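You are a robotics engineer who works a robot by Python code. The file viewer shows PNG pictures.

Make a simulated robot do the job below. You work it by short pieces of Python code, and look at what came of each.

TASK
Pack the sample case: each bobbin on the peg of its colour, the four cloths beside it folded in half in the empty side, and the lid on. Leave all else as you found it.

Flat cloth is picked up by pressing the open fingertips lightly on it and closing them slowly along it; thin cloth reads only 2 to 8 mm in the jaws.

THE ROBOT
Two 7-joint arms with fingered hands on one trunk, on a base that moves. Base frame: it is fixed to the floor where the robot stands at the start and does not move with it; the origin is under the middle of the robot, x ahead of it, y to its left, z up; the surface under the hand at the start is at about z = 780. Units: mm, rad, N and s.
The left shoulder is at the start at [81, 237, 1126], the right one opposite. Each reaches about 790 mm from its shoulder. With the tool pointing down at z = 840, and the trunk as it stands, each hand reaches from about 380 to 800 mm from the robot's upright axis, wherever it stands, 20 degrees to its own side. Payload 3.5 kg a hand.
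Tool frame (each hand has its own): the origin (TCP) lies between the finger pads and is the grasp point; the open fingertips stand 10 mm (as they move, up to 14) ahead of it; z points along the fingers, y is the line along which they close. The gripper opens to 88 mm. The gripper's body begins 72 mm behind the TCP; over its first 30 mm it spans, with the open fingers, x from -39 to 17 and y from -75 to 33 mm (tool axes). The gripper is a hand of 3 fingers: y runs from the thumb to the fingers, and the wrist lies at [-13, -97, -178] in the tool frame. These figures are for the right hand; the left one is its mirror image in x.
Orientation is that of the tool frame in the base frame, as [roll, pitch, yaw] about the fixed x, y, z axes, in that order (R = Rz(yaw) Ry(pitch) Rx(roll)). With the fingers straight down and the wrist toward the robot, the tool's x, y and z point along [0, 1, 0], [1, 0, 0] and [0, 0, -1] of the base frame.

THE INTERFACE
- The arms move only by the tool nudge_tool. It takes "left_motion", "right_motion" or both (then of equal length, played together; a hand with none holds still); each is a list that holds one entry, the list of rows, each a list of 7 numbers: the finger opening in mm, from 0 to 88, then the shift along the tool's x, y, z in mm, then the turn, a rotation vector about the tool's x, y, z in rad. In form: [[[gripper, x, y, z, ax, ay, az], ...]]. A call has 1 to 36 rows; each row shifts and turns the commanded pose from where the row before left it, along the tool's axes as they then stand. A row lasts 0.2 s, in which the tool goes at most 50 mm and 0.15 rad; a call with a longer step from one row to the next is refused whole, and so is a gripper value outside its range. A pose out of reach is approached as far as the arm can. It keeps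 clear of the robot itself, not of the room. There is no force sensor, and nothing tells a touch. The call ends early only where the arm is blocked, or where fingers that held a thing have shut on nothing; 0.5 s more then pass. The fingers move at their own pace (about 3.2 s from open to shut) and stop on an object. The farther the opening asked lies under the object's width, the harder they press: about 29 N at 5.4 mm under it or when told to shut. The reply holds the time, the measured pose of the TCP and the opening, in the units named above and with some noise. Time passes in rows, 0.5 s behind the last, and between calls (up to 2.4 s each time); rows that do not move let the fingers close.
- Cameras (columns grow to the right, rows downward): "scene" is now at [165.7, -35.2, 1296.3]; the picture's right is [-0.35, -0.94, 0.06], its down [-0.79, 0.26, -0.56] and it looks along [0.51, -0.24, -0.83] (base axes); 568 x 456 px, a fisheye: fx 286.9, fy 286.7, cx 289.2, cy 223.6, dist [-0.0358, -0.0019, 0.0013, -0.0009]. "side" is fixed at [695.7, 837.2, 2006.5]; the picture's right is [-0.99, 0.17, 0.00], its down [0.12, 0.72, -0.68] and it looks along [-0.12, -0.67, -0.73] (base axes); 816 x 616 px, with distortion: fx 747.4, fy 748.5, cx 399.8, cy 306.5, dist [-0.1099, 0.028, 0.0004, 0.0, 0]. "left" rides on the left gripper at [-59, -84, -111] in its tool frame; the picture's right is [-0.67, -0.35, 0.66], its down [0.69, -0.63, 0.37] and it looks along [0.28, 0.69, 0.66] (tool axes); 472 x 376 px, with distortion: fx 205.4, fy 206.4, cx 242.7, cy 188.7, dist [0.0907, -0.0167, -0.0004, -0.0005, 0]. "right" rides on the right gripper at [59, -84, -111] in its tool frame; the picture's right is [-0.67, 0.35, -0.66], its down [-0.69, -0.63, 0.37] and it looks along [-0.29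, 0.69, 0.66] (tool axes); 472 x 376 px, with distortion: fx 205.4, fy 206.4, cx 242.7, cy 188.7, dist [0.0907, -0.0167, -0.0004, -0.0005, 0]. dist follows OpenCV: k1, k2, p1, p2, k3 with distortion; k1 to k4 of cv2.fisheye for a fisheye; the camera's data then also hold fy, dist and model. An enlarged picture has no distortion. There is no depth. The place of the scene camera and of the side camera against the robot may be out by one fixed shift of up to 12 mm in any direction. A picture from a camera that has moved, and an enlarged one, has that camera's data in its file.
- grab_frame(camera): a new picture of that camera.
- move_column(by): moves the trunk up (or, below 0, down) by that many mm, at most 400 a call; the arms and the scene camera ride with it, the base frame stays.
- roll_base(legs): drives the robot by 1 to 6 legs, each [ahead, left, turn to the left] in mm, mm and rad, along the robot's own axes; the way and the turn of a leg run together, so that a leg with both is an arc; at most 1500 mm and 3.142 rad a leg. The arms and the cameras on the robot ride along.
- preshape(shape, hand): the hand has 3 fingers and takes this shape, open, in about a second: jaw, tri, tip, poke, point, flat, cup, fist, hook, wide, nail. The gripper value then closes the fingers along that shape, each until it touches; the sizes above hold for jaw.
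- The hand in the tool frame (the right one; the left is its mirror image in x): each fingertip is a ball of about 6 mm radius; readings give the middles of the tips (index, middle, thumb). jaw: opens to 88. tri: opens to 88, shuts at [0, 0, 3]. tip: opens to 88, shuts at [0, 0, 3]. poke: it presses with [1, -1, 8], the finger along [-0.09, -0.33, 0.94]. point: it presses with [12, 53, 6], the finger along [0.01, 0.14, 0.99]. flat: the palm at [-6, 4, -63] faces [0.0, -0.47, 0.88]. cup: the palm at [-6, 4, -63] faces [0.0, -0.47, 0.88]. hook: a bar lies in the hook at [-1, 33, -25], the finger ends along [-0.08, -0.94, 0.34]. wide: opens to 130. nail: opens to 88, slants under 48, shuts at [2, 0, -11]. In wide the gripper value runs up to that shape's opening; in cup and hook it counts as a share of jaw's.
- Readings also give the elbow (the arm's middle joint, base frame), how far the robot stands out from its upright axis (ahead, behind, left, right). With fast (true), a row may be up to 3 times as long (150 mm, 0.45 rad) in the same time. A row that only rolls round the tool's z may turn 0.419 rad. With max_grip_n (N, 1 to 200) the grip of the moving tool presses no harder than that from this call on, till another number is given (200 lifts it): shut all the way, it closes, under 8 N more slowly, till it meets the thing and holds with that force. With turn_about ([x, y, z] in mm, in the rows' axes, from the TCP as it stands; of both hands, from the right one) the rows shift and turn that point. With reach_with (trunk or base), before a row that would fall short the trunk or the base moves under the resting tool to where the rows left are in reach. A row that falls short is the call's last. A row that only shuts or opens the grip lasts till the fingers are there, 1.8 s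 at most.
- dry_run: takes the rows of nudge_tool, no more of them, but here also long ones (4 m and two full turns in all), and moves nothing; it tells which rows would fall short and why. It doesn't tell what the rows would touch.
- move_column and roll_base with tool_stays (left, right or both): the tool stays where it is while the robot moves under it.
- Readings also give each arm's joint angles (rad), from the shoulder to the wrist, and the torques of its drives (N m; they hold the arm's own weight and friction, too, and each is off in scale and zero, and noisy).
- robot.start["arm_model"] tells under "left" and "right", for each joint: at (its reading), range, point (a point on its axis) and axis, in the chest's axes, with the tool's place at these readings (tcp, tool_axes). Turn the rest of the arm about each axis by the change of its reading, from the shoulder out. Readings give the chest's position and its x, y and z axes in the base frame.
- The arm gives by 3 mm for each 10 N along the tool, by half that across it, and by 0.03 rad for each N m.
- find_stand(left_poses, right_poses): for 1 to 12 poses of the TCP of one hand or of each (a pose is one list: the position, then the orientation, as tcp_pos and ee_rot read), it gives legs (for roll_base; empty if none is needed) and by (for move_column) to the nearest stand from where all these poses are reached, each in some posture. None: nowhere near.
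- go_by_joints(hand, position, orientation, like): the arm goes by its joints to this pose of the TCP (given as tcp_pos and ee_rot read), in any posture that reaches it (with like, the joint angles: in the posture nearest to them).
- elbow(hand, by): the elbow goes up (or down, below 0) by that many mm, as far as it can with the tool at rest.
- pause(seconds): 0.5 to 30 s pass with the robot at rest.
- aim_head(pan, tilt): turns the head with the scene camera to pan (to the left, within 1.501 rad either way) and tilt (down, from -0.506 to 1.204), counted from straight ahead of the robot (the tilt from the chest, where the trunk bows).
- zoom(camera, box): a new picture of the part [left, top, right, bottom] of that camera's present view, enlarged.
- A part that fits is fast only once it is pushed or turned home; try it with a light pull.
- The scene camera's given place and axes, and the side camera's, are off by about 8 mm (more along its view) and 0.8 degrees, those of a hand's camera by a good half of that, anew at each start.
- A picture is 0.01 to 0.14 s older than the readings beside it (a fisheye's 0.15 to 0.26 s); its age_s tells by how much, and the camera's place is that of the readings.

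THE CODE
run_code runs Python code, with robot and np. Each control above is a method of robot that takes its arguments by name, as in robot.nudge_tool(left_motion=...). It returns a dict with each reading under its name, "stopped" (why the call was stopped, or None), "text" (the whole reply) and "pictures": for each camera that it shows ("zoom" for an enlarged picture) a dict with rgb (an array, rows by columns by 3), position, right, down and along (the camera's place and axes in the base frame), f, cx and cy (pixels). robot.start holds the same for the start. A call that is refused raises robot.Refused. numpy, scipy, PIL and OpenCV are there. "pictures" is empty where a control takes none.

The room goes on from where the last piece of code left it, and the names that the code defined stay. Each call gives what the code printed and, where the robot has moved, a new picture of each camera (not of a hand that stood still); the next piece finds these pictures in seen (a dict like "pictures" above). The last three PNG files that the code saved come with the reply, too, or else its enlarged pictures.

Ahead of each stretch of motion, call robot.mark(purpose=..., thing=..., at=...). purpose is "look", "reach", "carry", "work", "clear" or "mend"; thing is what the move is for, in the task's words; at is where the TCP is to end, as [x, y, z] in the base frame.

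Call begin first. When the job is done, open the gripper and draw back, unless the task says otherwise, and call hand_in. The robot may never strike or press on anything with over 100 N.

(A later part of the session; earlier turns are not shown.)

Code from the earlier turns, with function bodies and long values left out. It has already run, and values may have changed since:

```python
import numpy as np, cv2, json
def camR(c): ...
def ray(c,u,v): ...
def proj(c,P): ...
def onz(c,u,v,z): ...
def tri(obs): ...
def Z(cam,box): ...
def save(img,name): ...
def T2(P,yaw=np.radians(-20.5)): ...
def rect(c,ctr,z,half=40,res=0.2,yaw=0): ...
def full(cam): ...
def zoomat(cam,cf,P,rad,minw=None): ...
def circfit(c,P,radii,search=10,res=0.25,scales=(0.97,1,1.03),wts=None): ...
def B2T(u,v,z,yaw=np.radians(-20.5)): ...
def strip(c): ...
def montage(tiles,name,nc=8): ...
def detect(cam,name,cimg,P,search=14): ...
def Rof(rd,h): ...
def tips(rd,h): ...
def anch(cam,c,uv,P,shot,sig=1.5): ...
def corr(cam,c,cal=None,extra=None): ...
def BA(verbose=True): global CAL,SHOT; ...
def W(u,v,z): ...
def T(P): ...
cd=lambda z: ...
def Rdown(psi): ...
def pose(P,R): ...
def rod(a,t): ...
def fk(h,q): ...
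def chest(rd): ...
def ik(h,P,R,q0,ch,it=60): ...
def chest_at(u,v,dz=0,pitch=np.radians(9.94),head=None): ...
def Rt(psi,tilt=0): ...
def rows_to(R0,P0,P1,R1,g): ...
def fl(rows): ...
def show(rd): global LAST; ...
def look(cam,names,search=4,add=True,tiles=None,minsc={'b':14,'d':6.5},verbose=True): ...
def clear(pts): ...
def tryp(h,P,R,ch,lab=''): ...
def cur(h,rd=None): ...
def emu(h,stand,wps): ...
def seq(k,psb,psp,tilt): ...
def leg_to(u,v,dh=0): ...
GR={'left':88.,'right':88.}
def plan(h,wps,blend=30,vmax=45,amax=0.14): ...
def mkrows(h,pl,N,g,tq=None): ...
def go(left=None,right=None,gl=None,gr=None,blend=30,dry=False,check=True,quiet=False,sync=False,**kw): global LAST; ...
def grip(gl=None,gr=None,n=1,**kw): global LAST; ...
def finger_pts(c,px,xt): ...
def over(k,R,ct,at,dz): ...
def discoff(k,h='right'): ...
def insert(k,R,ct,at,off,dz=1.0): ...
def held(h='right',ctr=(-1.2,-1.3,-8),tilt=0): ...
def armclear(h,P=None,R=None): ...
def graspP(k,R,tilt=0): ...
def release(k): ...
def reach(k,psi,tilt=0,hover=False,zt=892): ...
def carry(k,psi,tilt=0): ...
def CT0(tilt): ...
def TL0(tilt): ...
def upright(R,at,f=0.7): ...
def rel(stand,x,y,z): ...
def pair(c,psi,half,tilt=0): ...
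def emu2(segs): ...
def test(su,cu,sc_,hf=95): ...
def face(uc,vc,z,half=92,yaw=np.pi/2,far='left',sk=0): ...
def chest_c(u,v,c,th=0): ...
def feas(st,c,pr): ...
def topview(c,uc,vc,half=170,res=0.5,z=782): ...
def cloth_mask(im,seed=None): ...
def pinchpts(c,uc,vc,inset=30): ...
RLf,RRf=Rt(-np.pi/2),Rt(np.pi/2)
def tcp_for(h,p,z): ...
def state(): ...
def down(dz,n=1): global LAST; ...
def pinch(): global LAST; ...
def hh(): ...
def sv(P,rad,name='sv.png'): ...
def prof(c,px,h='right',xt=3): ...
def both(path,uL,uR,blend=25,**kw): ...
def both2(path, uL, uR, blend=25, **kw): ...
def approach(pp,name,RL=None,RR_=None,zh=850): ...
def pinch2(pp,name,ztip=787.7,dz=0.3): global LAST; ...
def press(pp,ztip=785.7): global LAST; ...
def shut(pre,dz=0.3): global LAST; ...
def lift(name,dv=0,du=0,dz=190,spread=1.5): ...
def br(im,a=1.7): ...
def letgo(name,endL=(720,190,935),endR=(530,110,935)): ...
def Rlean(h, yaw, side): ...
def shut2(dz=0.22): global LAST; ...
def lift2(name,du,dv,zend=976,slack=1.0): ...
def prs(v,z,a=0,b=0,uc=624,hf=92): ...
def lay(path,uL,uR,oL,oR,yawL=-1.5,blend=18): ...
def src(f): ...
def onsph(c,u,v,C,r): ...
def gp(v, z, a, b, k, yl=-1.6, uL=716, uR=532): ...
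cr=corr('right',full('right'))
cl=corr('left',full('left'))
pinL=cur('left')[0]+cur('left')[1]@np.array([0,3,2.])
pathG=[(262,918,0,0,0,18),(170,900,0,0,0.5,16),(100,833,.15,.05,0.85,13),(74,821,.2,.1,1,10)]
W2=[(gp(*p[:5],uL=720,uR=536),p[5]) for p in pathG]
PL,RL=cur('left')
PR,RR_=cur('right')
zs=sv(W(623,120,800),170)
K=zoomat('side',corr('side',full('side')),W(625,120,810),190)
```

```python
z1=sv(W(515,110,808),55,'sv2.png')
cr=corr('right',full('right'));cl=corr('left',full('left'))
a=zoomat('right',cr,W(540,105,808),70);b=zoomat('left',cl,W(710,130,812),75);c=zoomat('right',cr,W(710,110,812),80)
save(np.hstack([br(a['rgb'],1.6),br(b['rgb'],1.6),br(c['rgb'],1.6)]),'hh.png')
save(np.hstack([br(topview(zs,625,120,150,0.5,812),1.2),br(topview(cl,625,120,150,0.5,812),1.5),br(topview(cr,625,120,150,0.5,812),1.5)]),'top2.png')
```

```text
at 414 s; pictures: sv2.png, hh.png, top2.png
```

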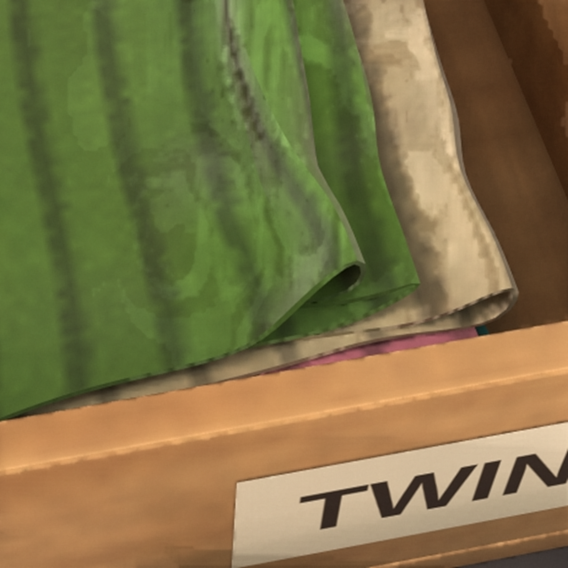

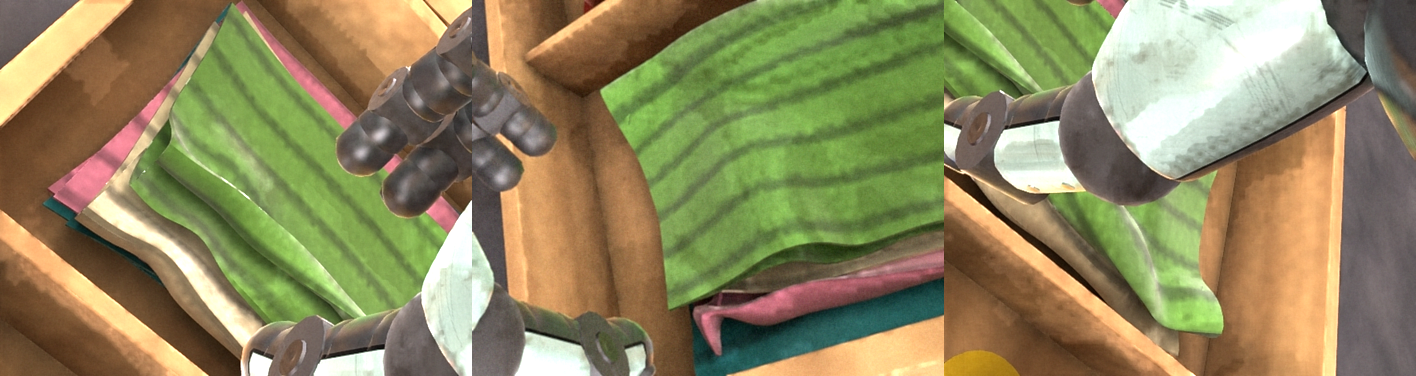

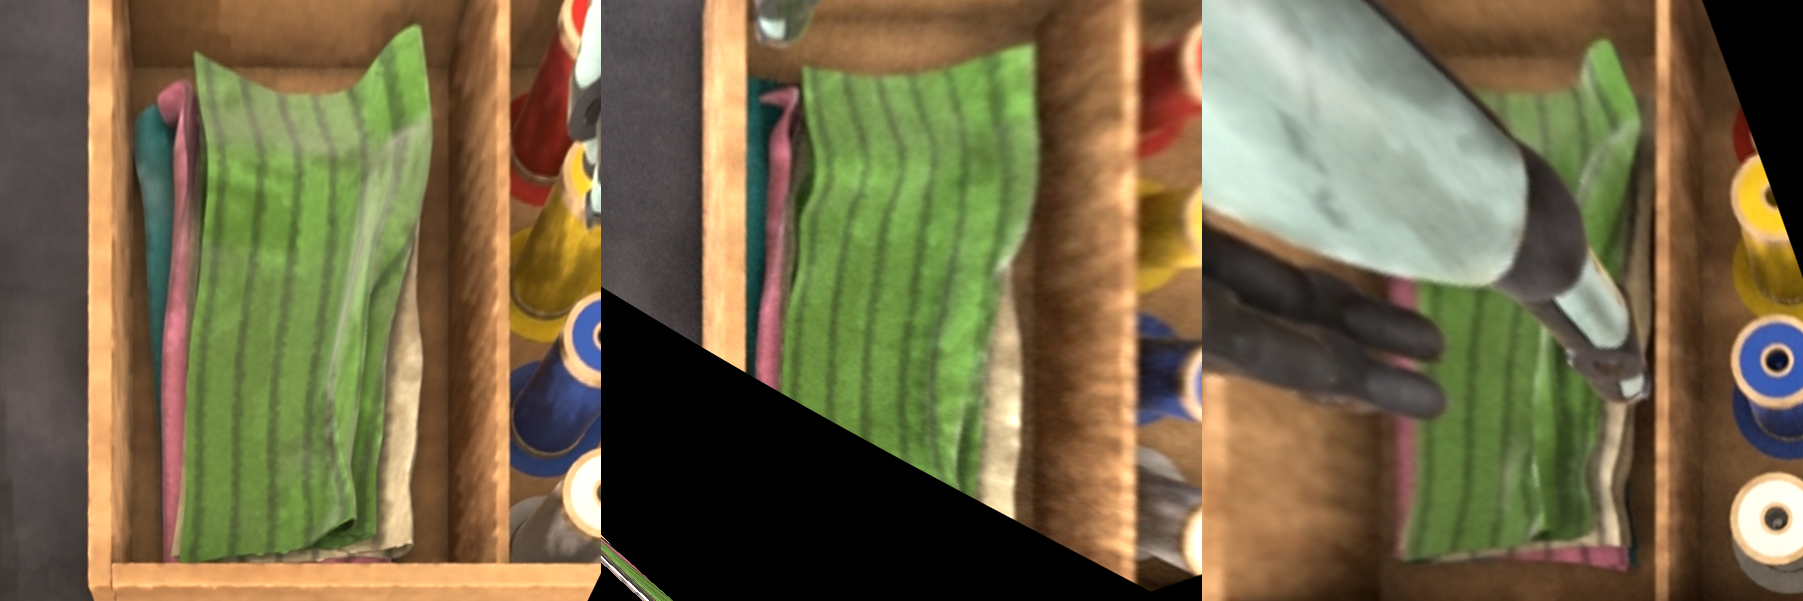

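```python
cS=corr('side',full('side'));cs=corr('scene',full('scene'));cr=corr('right',full('right'))
def tiles(items,name,sz=300,cols=4):
    ims=[];out=[]
    for cam,c,P,rad in items:
        z=zoomat(cam,c,P,rad);out.append(z);im=br(z['rgb'],1.2).copy()
        h,w=im.shape[:2];s=min(h,w);x0=(w-s)//2;y0=(h-s)//2
        im=cv2.resize(im[y0:y0+s,x0:x0+s],(sz,sz),interpolation=cv2.INTER_AREA);z['_m']=(x0,y0,s/sz);ims.append(im)
    while len(ims)%cols: ims.append(np.zeros_like(ims[0]))
    save(np.vstack([np.hstack(ims[i:i+cols]) for i in range(0,len(ims),cols)]),name);return out
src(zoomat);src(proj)
L0=tiles([('side',cS,W(816,325,790),30),('side',cS,W(453,303,790),30),('side',cS,W(617,483,812),40),('scene',cs,W(617,483,812),40),
 ('scene',cs,W(816,325,790),40),('scene',cs,W(453,303,790),30),('scene',cs,W(788,660,790),50),('right',cr,W(617,483,812),45)],'t.png',400)
```

```text
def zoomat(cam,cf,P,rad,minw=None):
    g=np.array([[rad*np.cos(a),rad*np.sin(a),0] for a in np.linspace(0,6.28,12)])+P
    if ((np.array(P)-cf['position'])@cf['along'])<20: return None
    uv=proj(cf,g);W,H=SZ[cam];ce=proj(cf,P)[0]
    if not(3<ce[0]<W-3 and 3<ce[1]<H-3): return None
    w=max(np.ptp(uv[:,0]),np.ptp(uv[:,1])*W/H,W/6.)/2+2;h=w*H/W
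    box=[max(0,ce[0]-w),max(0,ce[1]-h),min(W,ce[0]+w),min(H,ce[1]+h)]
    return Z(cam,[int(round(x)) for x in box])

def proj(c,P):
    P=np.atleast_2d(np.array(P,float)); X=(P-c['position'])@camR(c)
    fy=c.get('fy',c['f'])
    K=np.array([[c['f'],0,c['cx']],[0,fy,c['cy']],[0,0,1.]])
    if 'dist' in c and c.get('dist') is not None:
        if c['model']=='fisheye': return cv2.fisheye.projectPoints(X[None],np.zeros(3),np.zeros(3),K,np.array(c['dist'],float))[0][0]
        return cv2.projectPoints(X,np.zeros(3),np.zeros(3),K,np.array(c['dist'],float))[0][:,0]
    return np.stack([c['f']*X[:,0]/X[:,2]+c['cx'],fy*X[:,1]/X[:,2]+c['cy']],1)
at 414 s; pictures: t.png
```

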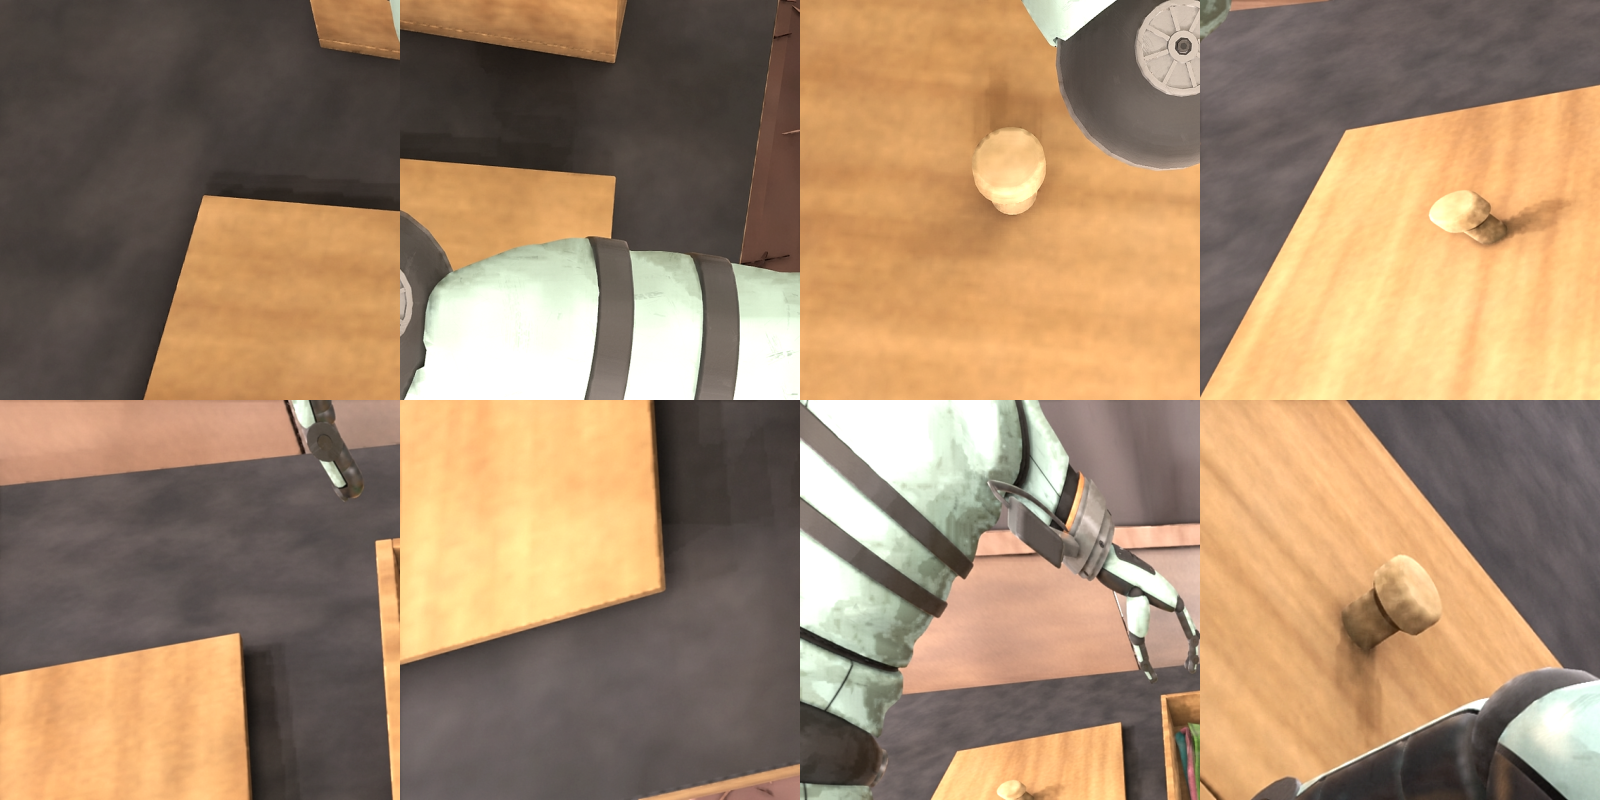

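```python
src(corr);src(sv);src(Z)
cams0=['side','side','side','scene','scene','scene','scene','right']
def pt(L,cams,i,x,y,sz=400,cols=4):
    z=L[i];x0,y0,s=z['_m'];return (corr(cams[i],z),x0+(x-(i%cols)*sz+0.5)*s-0.5,y0+(y-(i//cols)*sz+0.5)*s-0.5)
q=lambda i,x,y:pt(L0,cams0,i,x,y)
for nm,o in(('far-right',[q(0,203,195.5),q(4,238,633.5)]),('near-right',[q(1,614.5,176.5),q(5,661,586)]),('knob top',[q(2,1009,158),q(3,1457,207),q(7,1413,589)]),('knob foot',[q(2,1014,195),q(3,1491,232),q(7,1360,629)])):
    p,e=tri(o);print(nm,T(p).round(1),e)
for zz in(792,796,800): print(zz,'far-left',T(onz(*q(3,1346,130),zz)).round(1),'far-right',T(onz(*q(0,203,195.5),zz)).round(1),T(onz(*q(4,238,633.5),zz)).round(1),'near-right',T(onz(*q(1,614.5,176.5),zz)).round(1),T(onz(*q(5,661,586),zz)).round(1))
```

```text
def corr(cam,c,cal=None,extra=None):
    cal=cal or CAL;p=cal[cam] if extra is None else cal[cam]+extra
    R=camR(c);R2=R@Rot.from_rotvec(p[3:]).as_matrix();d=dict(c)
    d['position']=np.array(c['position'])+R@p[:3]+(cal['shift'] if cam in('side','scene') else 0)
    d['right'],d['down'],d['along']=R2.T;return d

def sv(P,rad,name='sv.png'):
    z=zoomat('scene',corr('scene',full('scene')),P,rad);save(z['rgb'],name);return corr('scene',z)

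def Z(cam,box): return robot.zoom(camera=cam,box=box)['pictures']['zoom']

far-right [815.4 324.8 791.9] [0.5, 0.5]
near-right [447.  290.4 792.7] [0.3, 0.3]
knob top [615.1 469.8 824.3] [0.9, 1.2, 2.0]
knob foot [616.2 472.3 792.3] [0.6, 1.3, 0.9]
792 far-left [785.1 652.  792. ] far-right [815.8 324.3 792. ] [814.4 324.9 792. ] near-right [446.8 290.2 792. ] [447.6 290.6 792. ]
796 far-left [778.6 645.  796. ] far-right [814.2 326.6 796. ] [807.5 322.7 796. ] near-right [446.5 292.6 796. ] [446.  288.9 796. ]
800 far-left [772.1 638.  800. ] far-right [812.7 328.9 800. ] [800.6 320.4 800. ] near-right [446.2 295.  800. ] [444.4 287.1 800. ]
at 414 s; pictures: none, as the robot has not moved
```

```python
print('head dia',np.linalg.norm(onz(*q(2,973,166),818)-onz(*q(2,1046,166),818)),'stem',np.linalg.norm(onz(*q(2,993,197),794)-onz(*q(2,1036,197),794)))
cl=corr('left',full('left'))
items=[('side',cS,W(788,-152,852),30),('side',cS,W(458,-152,852),30),('side',cS,W(788,216,852),30),('side',cS,W(458,216,852),30),
 ('scene',cs,W(788,-152,852),25),('scene',cs,W(458,-152,852),25),('scene',cs,W(788,216,852),25),('scene',cs,W(458,216,852),25),
 ('left',cl,W(788,-152,852),35),('left',cl,W(788,216,852),20),('right',cr,W(458,216,852),25),('right',cr,W(447,290,790),30)]
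cams1=[i[0] for i in items];L1=tiles(items,'t.png',400)
```

```text
head dia 34.32094308156883 stem 20.452546016456065
at 414 s; pictures: t.png
```

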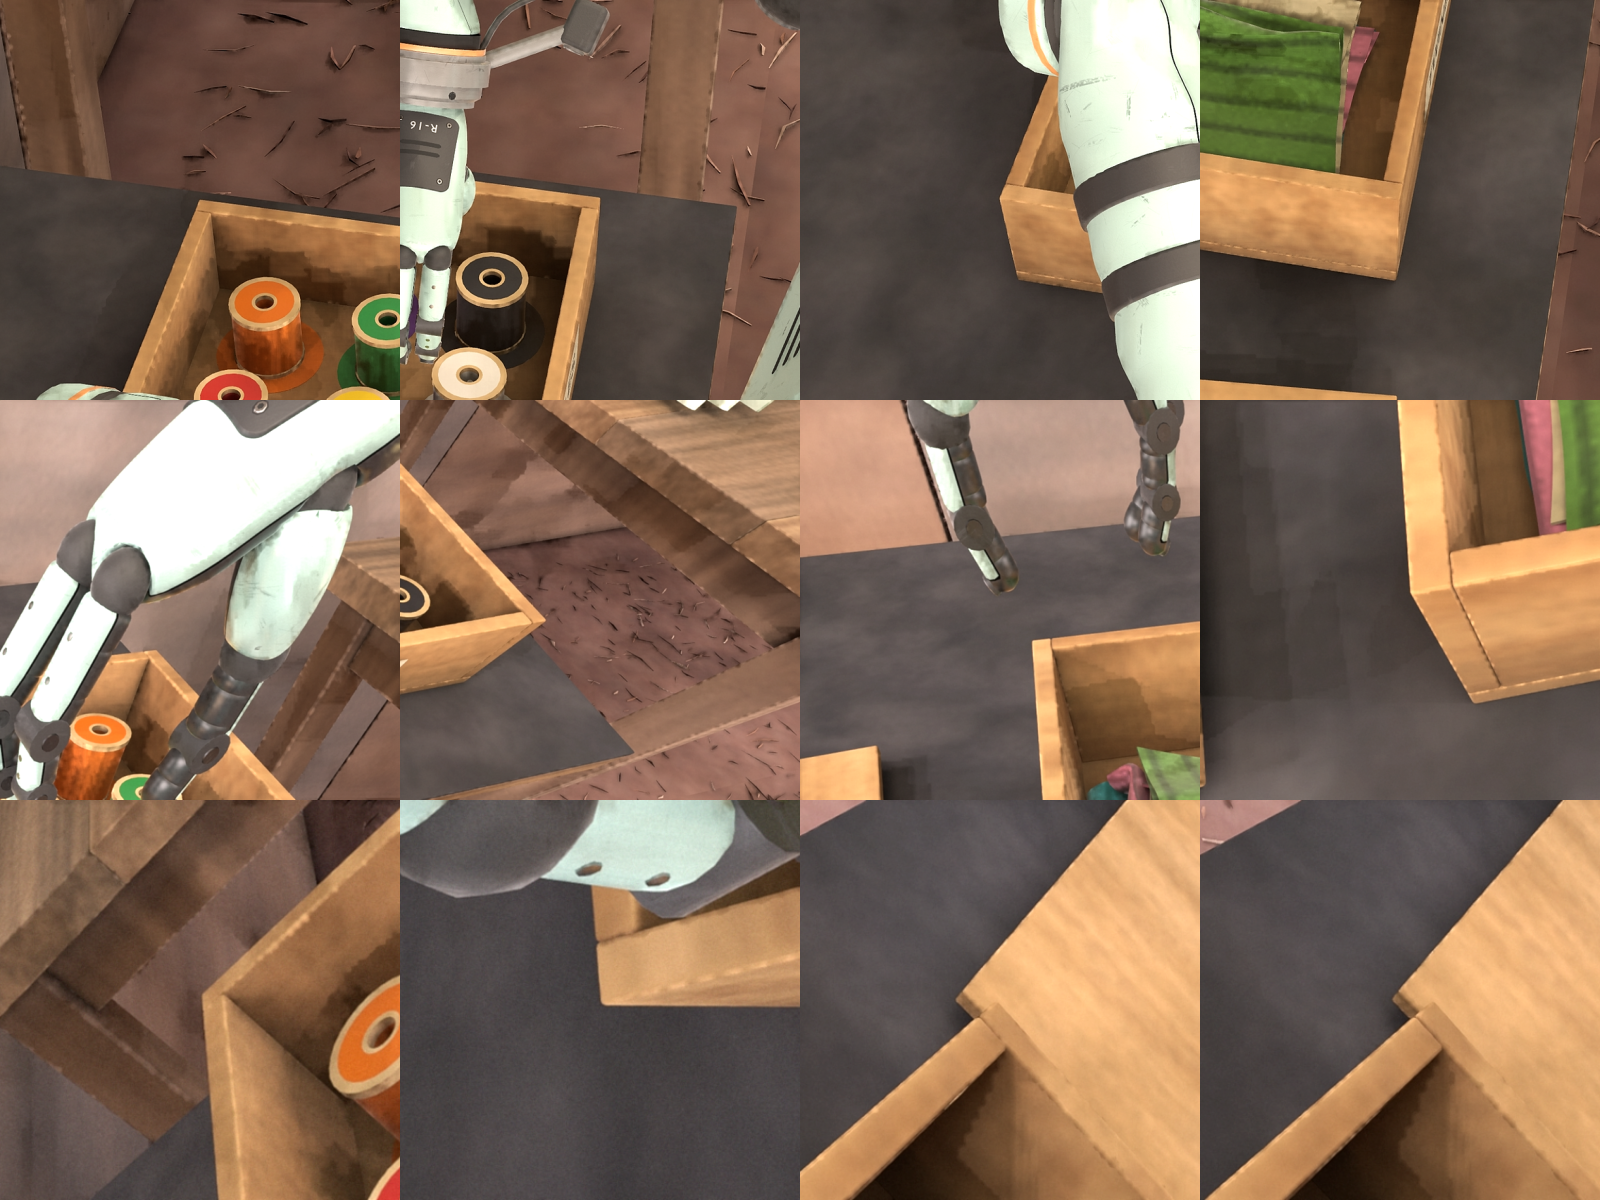

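```python
q1=lambda i,x,y:pt(L1,cams1,i,x,y)
obsC={'far-right':[q1(0,199,200),q1(4,155,651),q1(8,203,995)],'near-right':[q1(1,600,197.5),q1(5,544.5,620)],'far-left':[q1(2,1000,199),q1(6,1033,641),q1(9,603,1003)],'near-left':[q1(3,1399,196),q1(7,1411,594)]}
for nm,o in obsC.items():
    p,e=tri(o);print(nm,T(p).round(1),e,[T(onz(*k,852))[:2].round(1).tolist() for k in o])
st=(13.5,238.5,-0.202)
a0=np.radians(5.32)
for g0 in(0.0,0.1,0.3):
  print(g0,[feas(st,-180,((W(u,v,z),Rt(g0+y,0)),(W(520,-230,930),Rt(1.2,0))))for u,v,z,y in((616,471,812,0),(616,471,915,-0.1),(640,250,915,-1.0),(623,32,915,-np.pi/2-a0),(623,32,872,-np.pi/2-a0))])
```

```text
far-right [ 788.6 -153.2  850.9] [0.7, 0.5, 0.7] [[788.7, -152.7], [786.2, -150.9], [786.7, -150.4]]
near-right [ 459.  -152.3  852. ] [0.8, 0.8] [[458.6, -153.2], [459.2, -151.2]]
far-left [789.  215.8 850.8] [0.2, 0.3, 0.4] [[788.7, 216.7], [786.8, 215.7], [787.4, 215.7]]
near-left [458.6 216.1 853.9] [0.6, 0.6] [[459.2, 214.4], [459.0, 216.7]]
0.0 [['q4=2.27', 'e15'], ['q4=2.09', 'e15'], ['q4=1.77', 'e15'], ['q4=1.01', 'e15'], ['q4=1.11', 'e15']]
0.1 [['q4=2.28', 'e15'], ['q4=2.10', 'e15'], ['q4=1.80', 'e15'], ['q4=1.08', 'e15'], ['q4=1.18', 'e15']]
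0.3 [['q4=2.28', 'e15'], ['q4=2.12', 'e15'], ['q4=1.85', 'e15'], ['q4=1.19', 'e15'], ['q4=1.28', 'e15']]
at 414 s; pictures: none, as the robot has not moved
```

```python
KN=np.array([615.8,471.2]);CC=np.array([623.6,31.8]);a0=np.radians(5.32);g0=0.1;gp1=g0-np.pi/2-a0
stc=(13.5,238.5,-0.202)
print(emu('left',stc,[(W(660,330,925),Rt(-0.6,0)),(W(*KN,870),Rt(g0,0)),(W(*KN,820),Rt(g0,0)),(W(*KN,925),Rt(g0,0)),(W(635,330,925),Rt(-0.5,0)),(W(630,150,925),Rt(-1.2,0)),(W(*CC,925),Rt(gp1,0)),(W(*CC,875),Rt(gp1,0))]))
for P,y in(((470,-290,930),0.5),((450,-300,930),0.6),((430,-270,950),0.8),((480,-310,900),0.4)):
    print(P,y,emu('right',stc,[(W(510,-120,945),Rt(1.1,0)),(W(*P),Rt(y,0))]))
    R=Rt(y,0);c=dict(cr);R0=cur('right')[1];dR=R@R0.T
    c['position']=W(*P)+dR@(cr['position']-cur('right')[0])
    for k in('right','down','along'): c[k]=dR@np.array(cr[k])
    print(proj(c,[W(459,-152,852),W(788,-152,852),W(459,216,852),W(623,32,880)]).round(0).tolist())
```

```text
every row is in reach
(470, -290, 930) 0.5 every row is in reach
[[114.0, 120.0], [282.0, 124.0], [-24.0, -192.0], [189.0, -1.0]]
(450, -300, 930) 0.6 every row is in reach
[[147.0, 115.0], [293.0, 134.0], [51.0, -151.0], [217.0, 19.0]]
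(430, -270, 950) 0.8 row 2 (row 2: joint 5 at its end (1 is at the shoulder); short by 32.0 mm and 0.052 rad; another posture of the arm reaches the last pose
[[185.0, 155.0], [311.0, 177.0], [150.0, -40.0], [254.0, 79.0]]
(480, -310, 900) 0.4 every row is in reach
[[76.0, 75.0], [276.0, 92.0], [86.0, -21.0], [158.0, -69.0]]
at 414 s; pictures: scene, side
```

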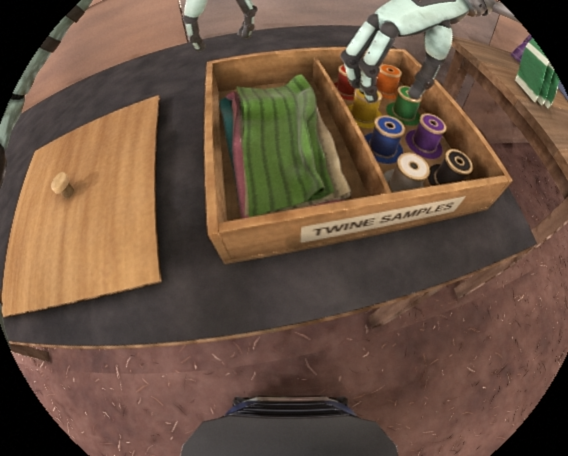

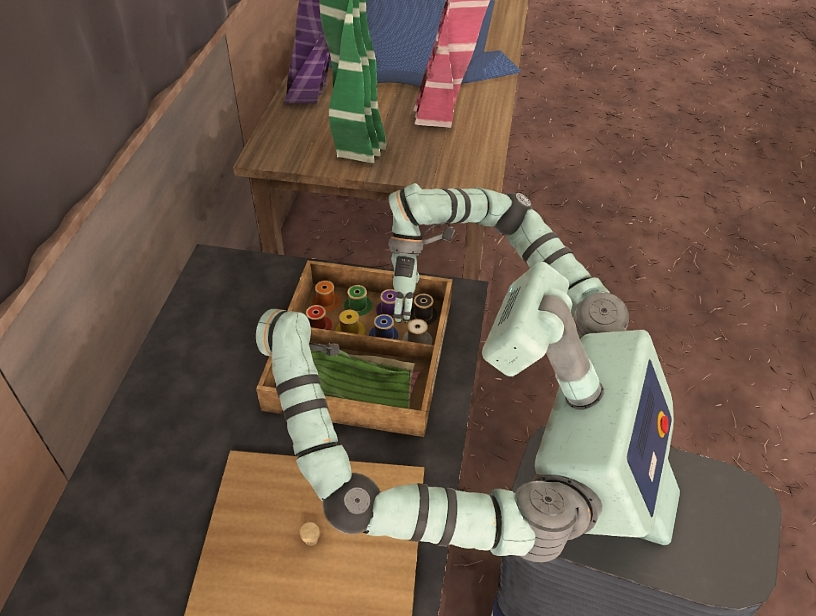

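```python
e=[T(onz(cS,u,v,780)).round(0) for u,v in((501,196),(235,162),(360,160))];print(e)
assert max(p[1] for p in e)<-430
robot.mark(purpose='reach',thing='lid',at=list(W(*KN,820)))
RG=Rt(g0,0);KT=lambda z:W(*KN,z)-1.3*RG[:,0]
go(left=[(W(660,340,925),Rt(-0.55,0),45),(KT(885),RG,40),(KT(848),RG,18)],right=[(W(510,-120,945),Rt(1.1,0),40),(W(455,-290,930),Rt(0.6,0),35)],gl=60,gr=36,blend=40)
state()
cl=corr('left',full('left'));cs=corr('scene',full('scene'));cS=corr('side',full('side'))
items=[('left',cl,W(*KN,815),30),('scene',cs,W(*KN,815),30),('side',cS,W(*KN,815),30)]
cams2=[i[0] for i in items];L2=tiles(items,'t.png',376,3)
```

```text
[array([ 381., -561.,  780.]), array([1124., -576.,  780.]), array([ 782., -648.,  780.])]
t 416.8 stopped: None
  left T [615.5 469.3 848.7] g 57.7 elbow [336. 698. 997.] q [1.95, 1.96, -1.13, 2.25, 1.88, -1.61, 1.63]
  right T [ 453.9 -289.3  931. ] g 35.3 elbow [ 114. -313. 1003.] q [1.79, 2.01, -0.93, 1.6, 2.79, -1.68, -0.1]
  base [ 13.6 238.5] -0.202 trunk [-19.0, 435.0]
   ["left joints allow a turn about the tool's z of: [1.571, -0.873]", "right joints allow a turn about the tool's z of: [1.745, -0.175]"]
  err left [-0.5 -0.6  0.7] [-2. -1.  1.] rows 13
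  err right [-1.1  0.7  1. ] [ 0.  7. -3.] rows 13
left [615.5 469.3 848.7] tipz [846.1 846.1 846.9] tq [5.75, 1.12, 4.65, -4.29, -0.27, 0.08, -0.06] [[-5.4, 35.7, 2.7], [9.1, 36.1, 2.6], [0.2, -36.1, 1.7]]
right [ 453.9 -289.3  931. ] tipz [928.  927.1 927.6] tq [5.47, 3.87, 5.63, -1.79, 0.24, 0.14, 0.01] [[4.9, 23.4, 2.9], [-8.9, 24.6, 3.7], [0.3, -25.3, 3.6]]
at 417 s; pictures: scene, right, left, side, t.png
```

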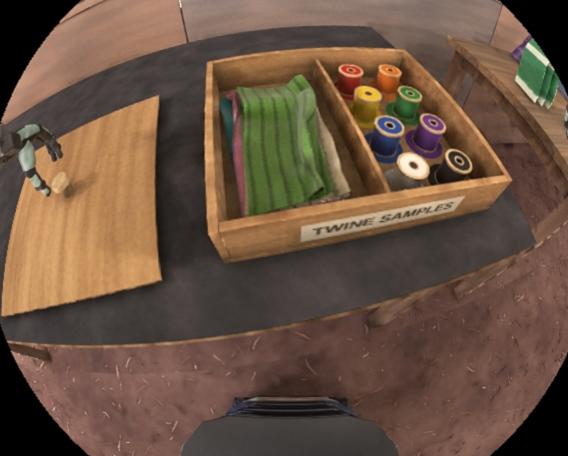

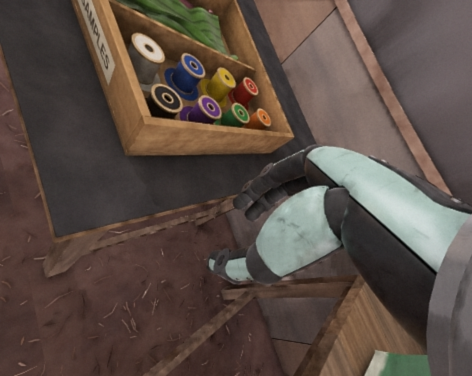

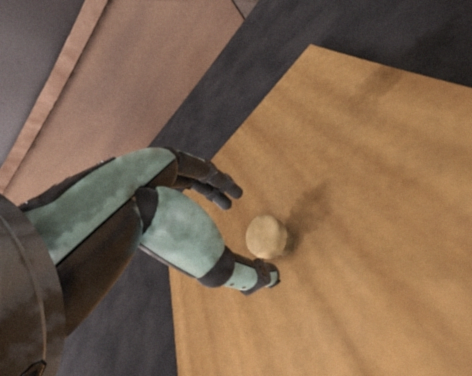

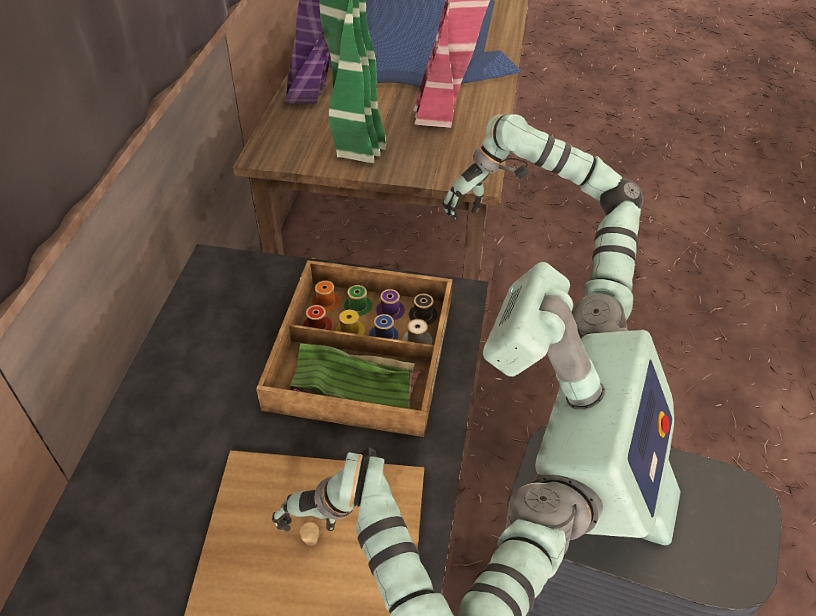

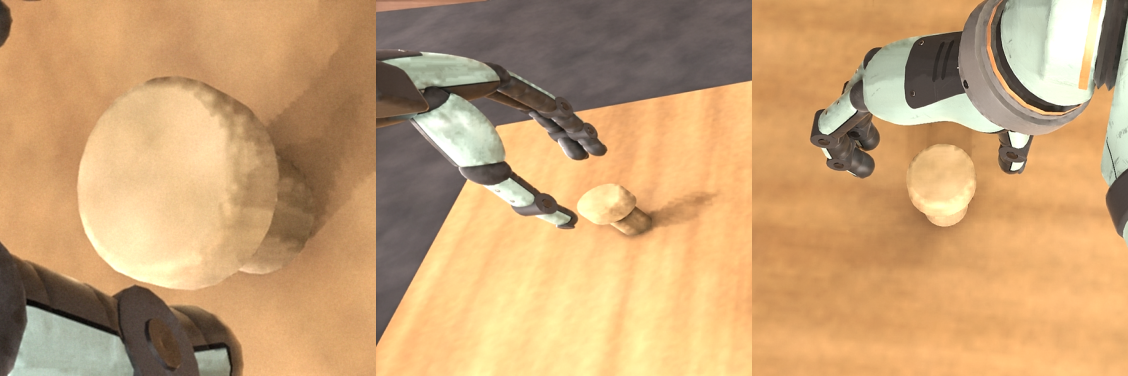

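```python
q2=lambda i,x,y:pt(L2,cams2,i,x,y,376,3)
p,e=tri([q2(0,177,183),q2(1,606,204),q2(2,941,178)]);print('head centre',T(p).round(1),e)
p,e=tri([q2(0,158,183),q2(1,603,202),q2(2,941,174)]);print('top centre',T(p).round(1),e)
print('left-only',[T(onz(*q2(0,177,183),zz)).round(1) for zz in(816,819,822)])
print('far-right corner by left cam',T(onz(cl,309,44,792)).round(1))
K=corr('side',zoomat('side',cS,W(625,40,810),215));save(br(K['rgb'],1.3),'k1.png')
cr=corr('right',full('right'));a=zoomat('right',cr,W(620,60,820),170);save(br(a['rgb'],1.4),'hh.png')
zs=sv(W(623,40,810),215)
```

```text
head centre [615.3 470.8 821.2] [1.1, 1.0, 0.8]
top centre [615.  471.  824.8] [0.4, 0.6, 1.0]
left-only [array([617.6, 472.3, 816. ]), array([615.8, 470.8, 819. ]), array([614.1, 469.3, 822. ])]
far-right corner by left cam [817.6 323.8 792. ]
at 417 s; pictures: k1.png, hh.png, sv.png
```

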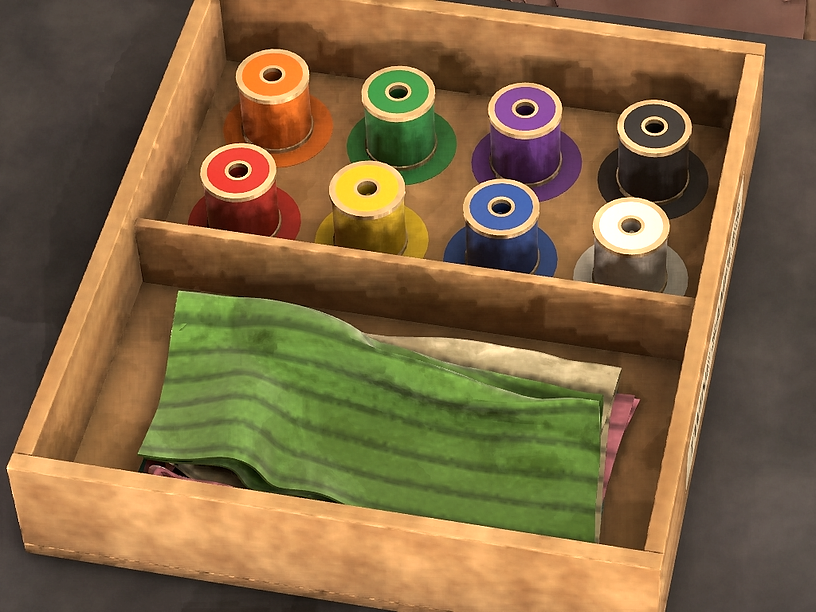

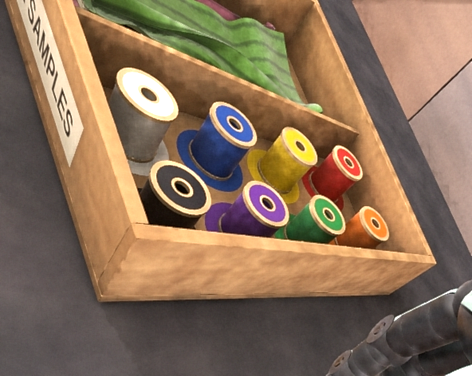

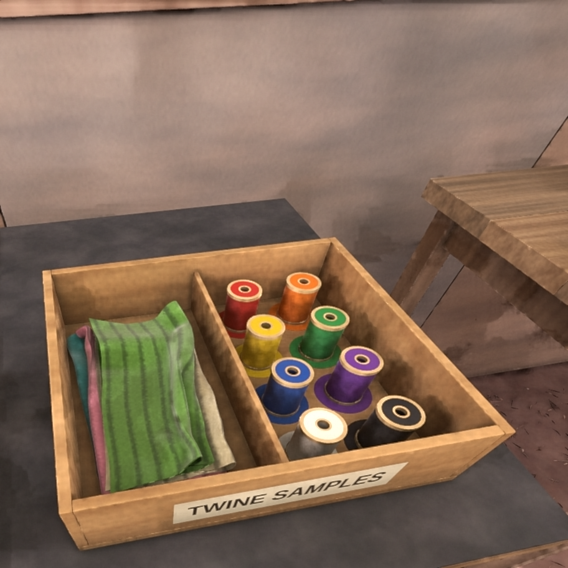

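```python
for nm,o in(('far fold',[(K,178,291),(zs,176,301)]),('far hem',[(K,138,455),(zs,89,318)])):
    p,e=tri(o);print(nm,T(p).round(0),e)
KN=np.array([615.7,470.9]);KT=lambda z:W(*KN,z)-1.3*RG[:,0]
go(left=[(KT(820),RG,10)],gl=48)
grip(gl=0,max_grip_n=200)
state()
cl=corr('left',full('left'));cs=corr('scene',full('scene'));cS=corr('side',full('side'))
items=[('left',cl,W(*KN,815),35),('scene',cs,W(*KN,815),30),('side',cS,W(*KN,815),30)]
cams2=[i[0] for i in items];L2=tiles(items,'t.png',376,3)
```

```text
far fold [747.  63. 821.] [0.1, 0.1]
far hem [738. 173. 819.] [0.2, 0.2]
t 418.0 stopped: None
  left T [615.7 470.5 819.9] g 47.2 elbow [336. 699. 995.] q [1.88, 1.96, -1.17, 2.29, 1.78, -1.52, 1.64]
  right T [ 453.9 -289.1  931.2] g 35.3 elbow [ 114. -313. 1003.] q [1.79, 2.01, -0.93, 1.6, 2.78, -1.68, -0.1]
  base [ 13.6 238.5] -0.202 trunk [-19.0, 435.0]
   ["left joints allow a turn about the tool's z of: [1.571, -0.873]"]
  err left [-0.2  0.9 -0.1] [ 6. -5. -1.] rows 4
grip t 419.7 None [('left', 24.1, [615.7, 470.7, 820.1])]
left [615.7 470.7 820.1] tipz [817.2 816.5 817.5] tq [5.31, 1.36, 5.03, -3.66, -0.22, 0.05, -0.13] [[-4.4, 18.8, 2.9], [9.4, 17.6, 3.7], [-1.4, -19.3, 2.5]]
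right [ 453.9 -289.2  931.2] tipz [928.1 927.3 927.8] tq [4.56, 3.92, 5.29, -2.07, 0.27, 0.18, -0.02] [[4.9, 23.4, 2.9], [-8.9, 24.6, 3.7], [0.3, -25.3, 3.6]]
at 420 s; pictures: scene, left, side, t.png
```

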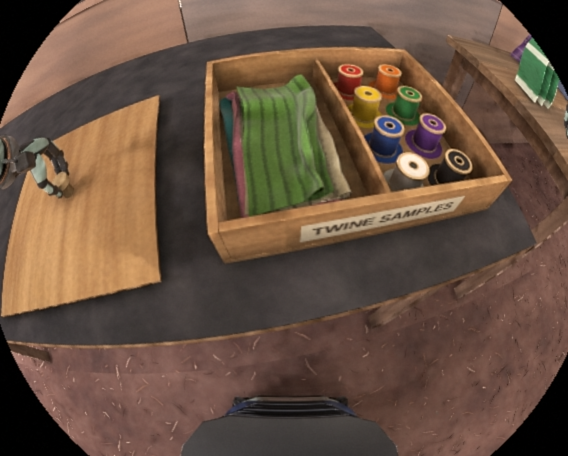

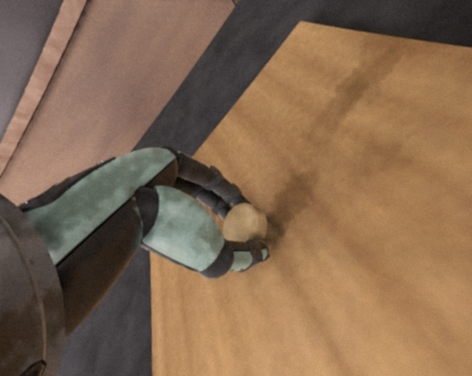

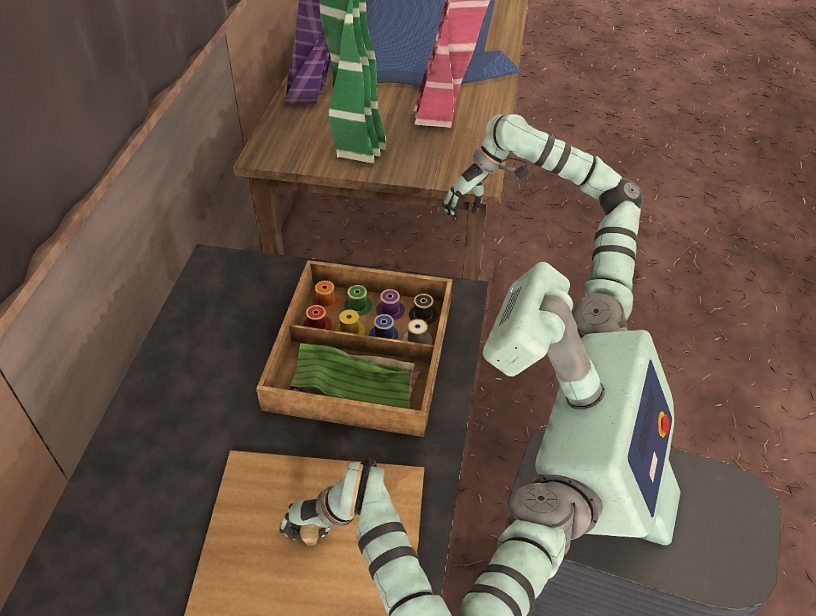

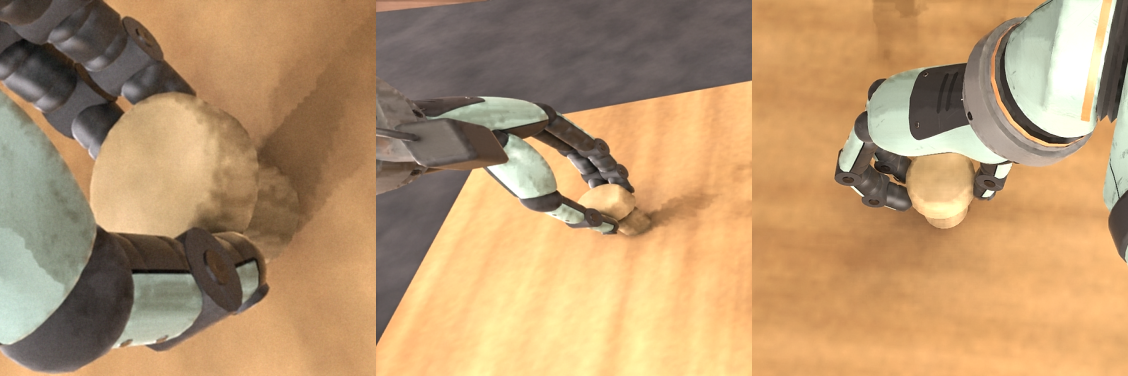

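```python
Pg,Rg=cur('left');cl0=cl
robot.mark(purpose='carry',thing='lid',at=list(W(*CC,886)))
go(left=[(Pg+[0,0,20],RG,7),(Pg+[0,0,70],RG,18)],blend=5)
state()
cl=corr('left',full('left'));cs=corr('scene',full('scene'));cS=corr('side',full('side'))
dz=cur('left')[0][2]-Pg[2]
LC=[np.array([815.3,324.7]),np.array([447,290.4]),np.array([785,652.]),np.array([416.7,617.7])]
items=[('side',cS,W(*LC[0],792+dz),30),('side',cS,W(*LC[1],792+dz),30),('scene',cs,W(*LC[0],792+dz),30),('scene',cs,W(*LC[1],792+dz),30)]
cams3=[i[0] for i in items];L3=tiles(items,'t.png',400,4);print(dz)
```

```text
t 421.6 stopped: None
  left T [616.1 470.3 892.1] g 17.8 elbow [ 343.  694. 1000.] q [1.99, 1.92, -1.03, 2.16, 2.04, -1.77, 1.62]
  right T [ 453.7 -289.   931.3] g 35.3 elbow [ 113. -312. 1004.] q [1.79, 2.01, -0.93, 1.6, 2.79, -1.68, -0.1]
  base [ 13.6 238.5] -0.202 trunk [-19.0, 435.0]
   ["left joints allow a turn about the tool's z of: [1.396, -0.873]"]
  err left [ 0.4 -0.4  2. ] [-1.  4. -4.] rows 7
left [616.1 470.3 892.1] tipz [894.  890.4 894.1] tq [5.58, 0.94, 5.23, -3.84, -0.4, 0.25, -0.08] [[-4.0, 1.7, -1.9], [8.1, 12.3, 1.6], [-4.3, -4.2, -2.0]]
right [ 453.7 -289.   931.3] tipz [928.2 927.4 927.9] tq [4.57, 4.24, 5.25, -2.05, 0.21, 0.27, -0.08] [[4.9, 23.4, 2.9], [-8.9, 24.6, 3.7], [0.3, -25.3, 3.6]]
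72.0
at 422 s; pictures: scene, left, side, t.png
```

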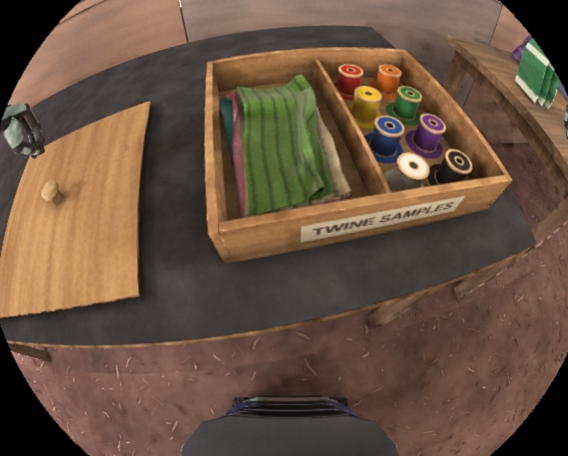

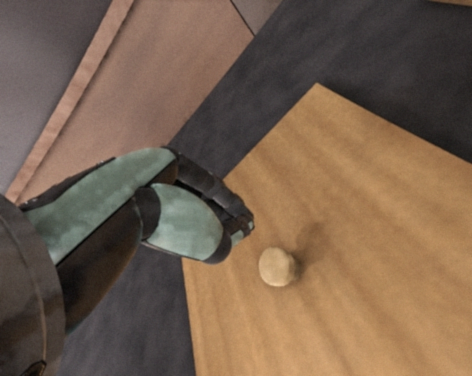

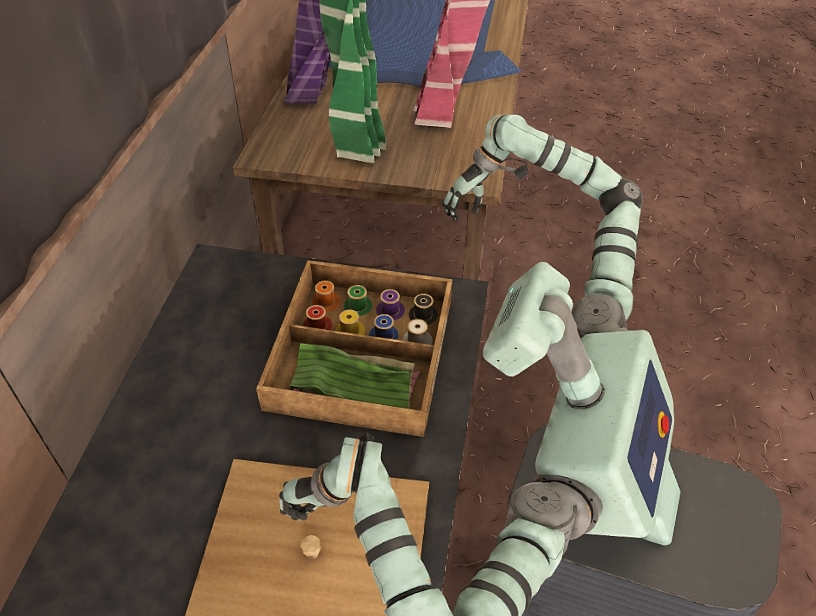

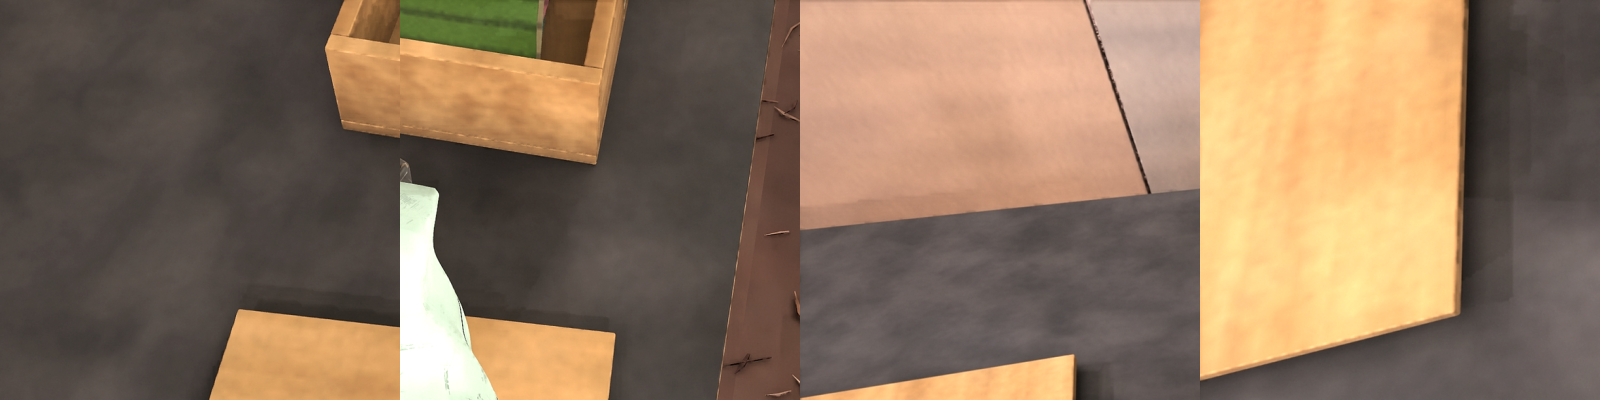

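```python
robot.mark(purpose='mend',thing='lid',at=list(W(607,497,820)))
LAST=robot.preshape(shape='tri',hand='left');GR['left']=88;state();print(LAST['left_grip_width'])
cl=corr('left',full('left'));cs=corr('scene',full('scene'));cS=corr('side',full('side'))
kn=T(onz(cS,311,545,820));print(kn)
fr=T(onz(cS,233,460,792));nr=T(onz(cS,429,482,792));print(fr,nr)
items=[('left',cl,W(*kn[:2],815),30),('scene',cs,W(*kn[:2],815),30),('side',cS,W(*kn[:2],815),30),('left',cl,W(*fr),30),('side',cS,W(*fr),30),('side',cS,W(*nr),30),('scene',cs,W(*fr),30),('scene',cs,W(*nr),30)]
cams2=[i[0] for i in items];L2=tiles(items,'t.png',400,4)
```

```text
left [615.9 470.  890.2] tipz [886.9 886.3 888.8] tq [5.16, 1.19, 4.85, -4.2, -0.34, 0.14, -0.1] [[-7.0, 46.5, 3.1], [8.5, 46.5, 3.6], [-0.3, -47.5, 1.7]]
right [ 453.7 -289.2  931. ] tipz [927.9 927.1 927.6] tq [4.83, 4.32, 5.53, -1.99, 0.3, 0.18, -0.03] [[4.9, 23.4, 2.9], [-8.9, 24.6, 3.7], [0.3, -25.3, 3.6]]
82.2
[608.  493.2 820. ]
[803.3 343.3 792. ] [432.7 319.4 792. ]
at 423 s; pictures: scene, left, side, t.png
```

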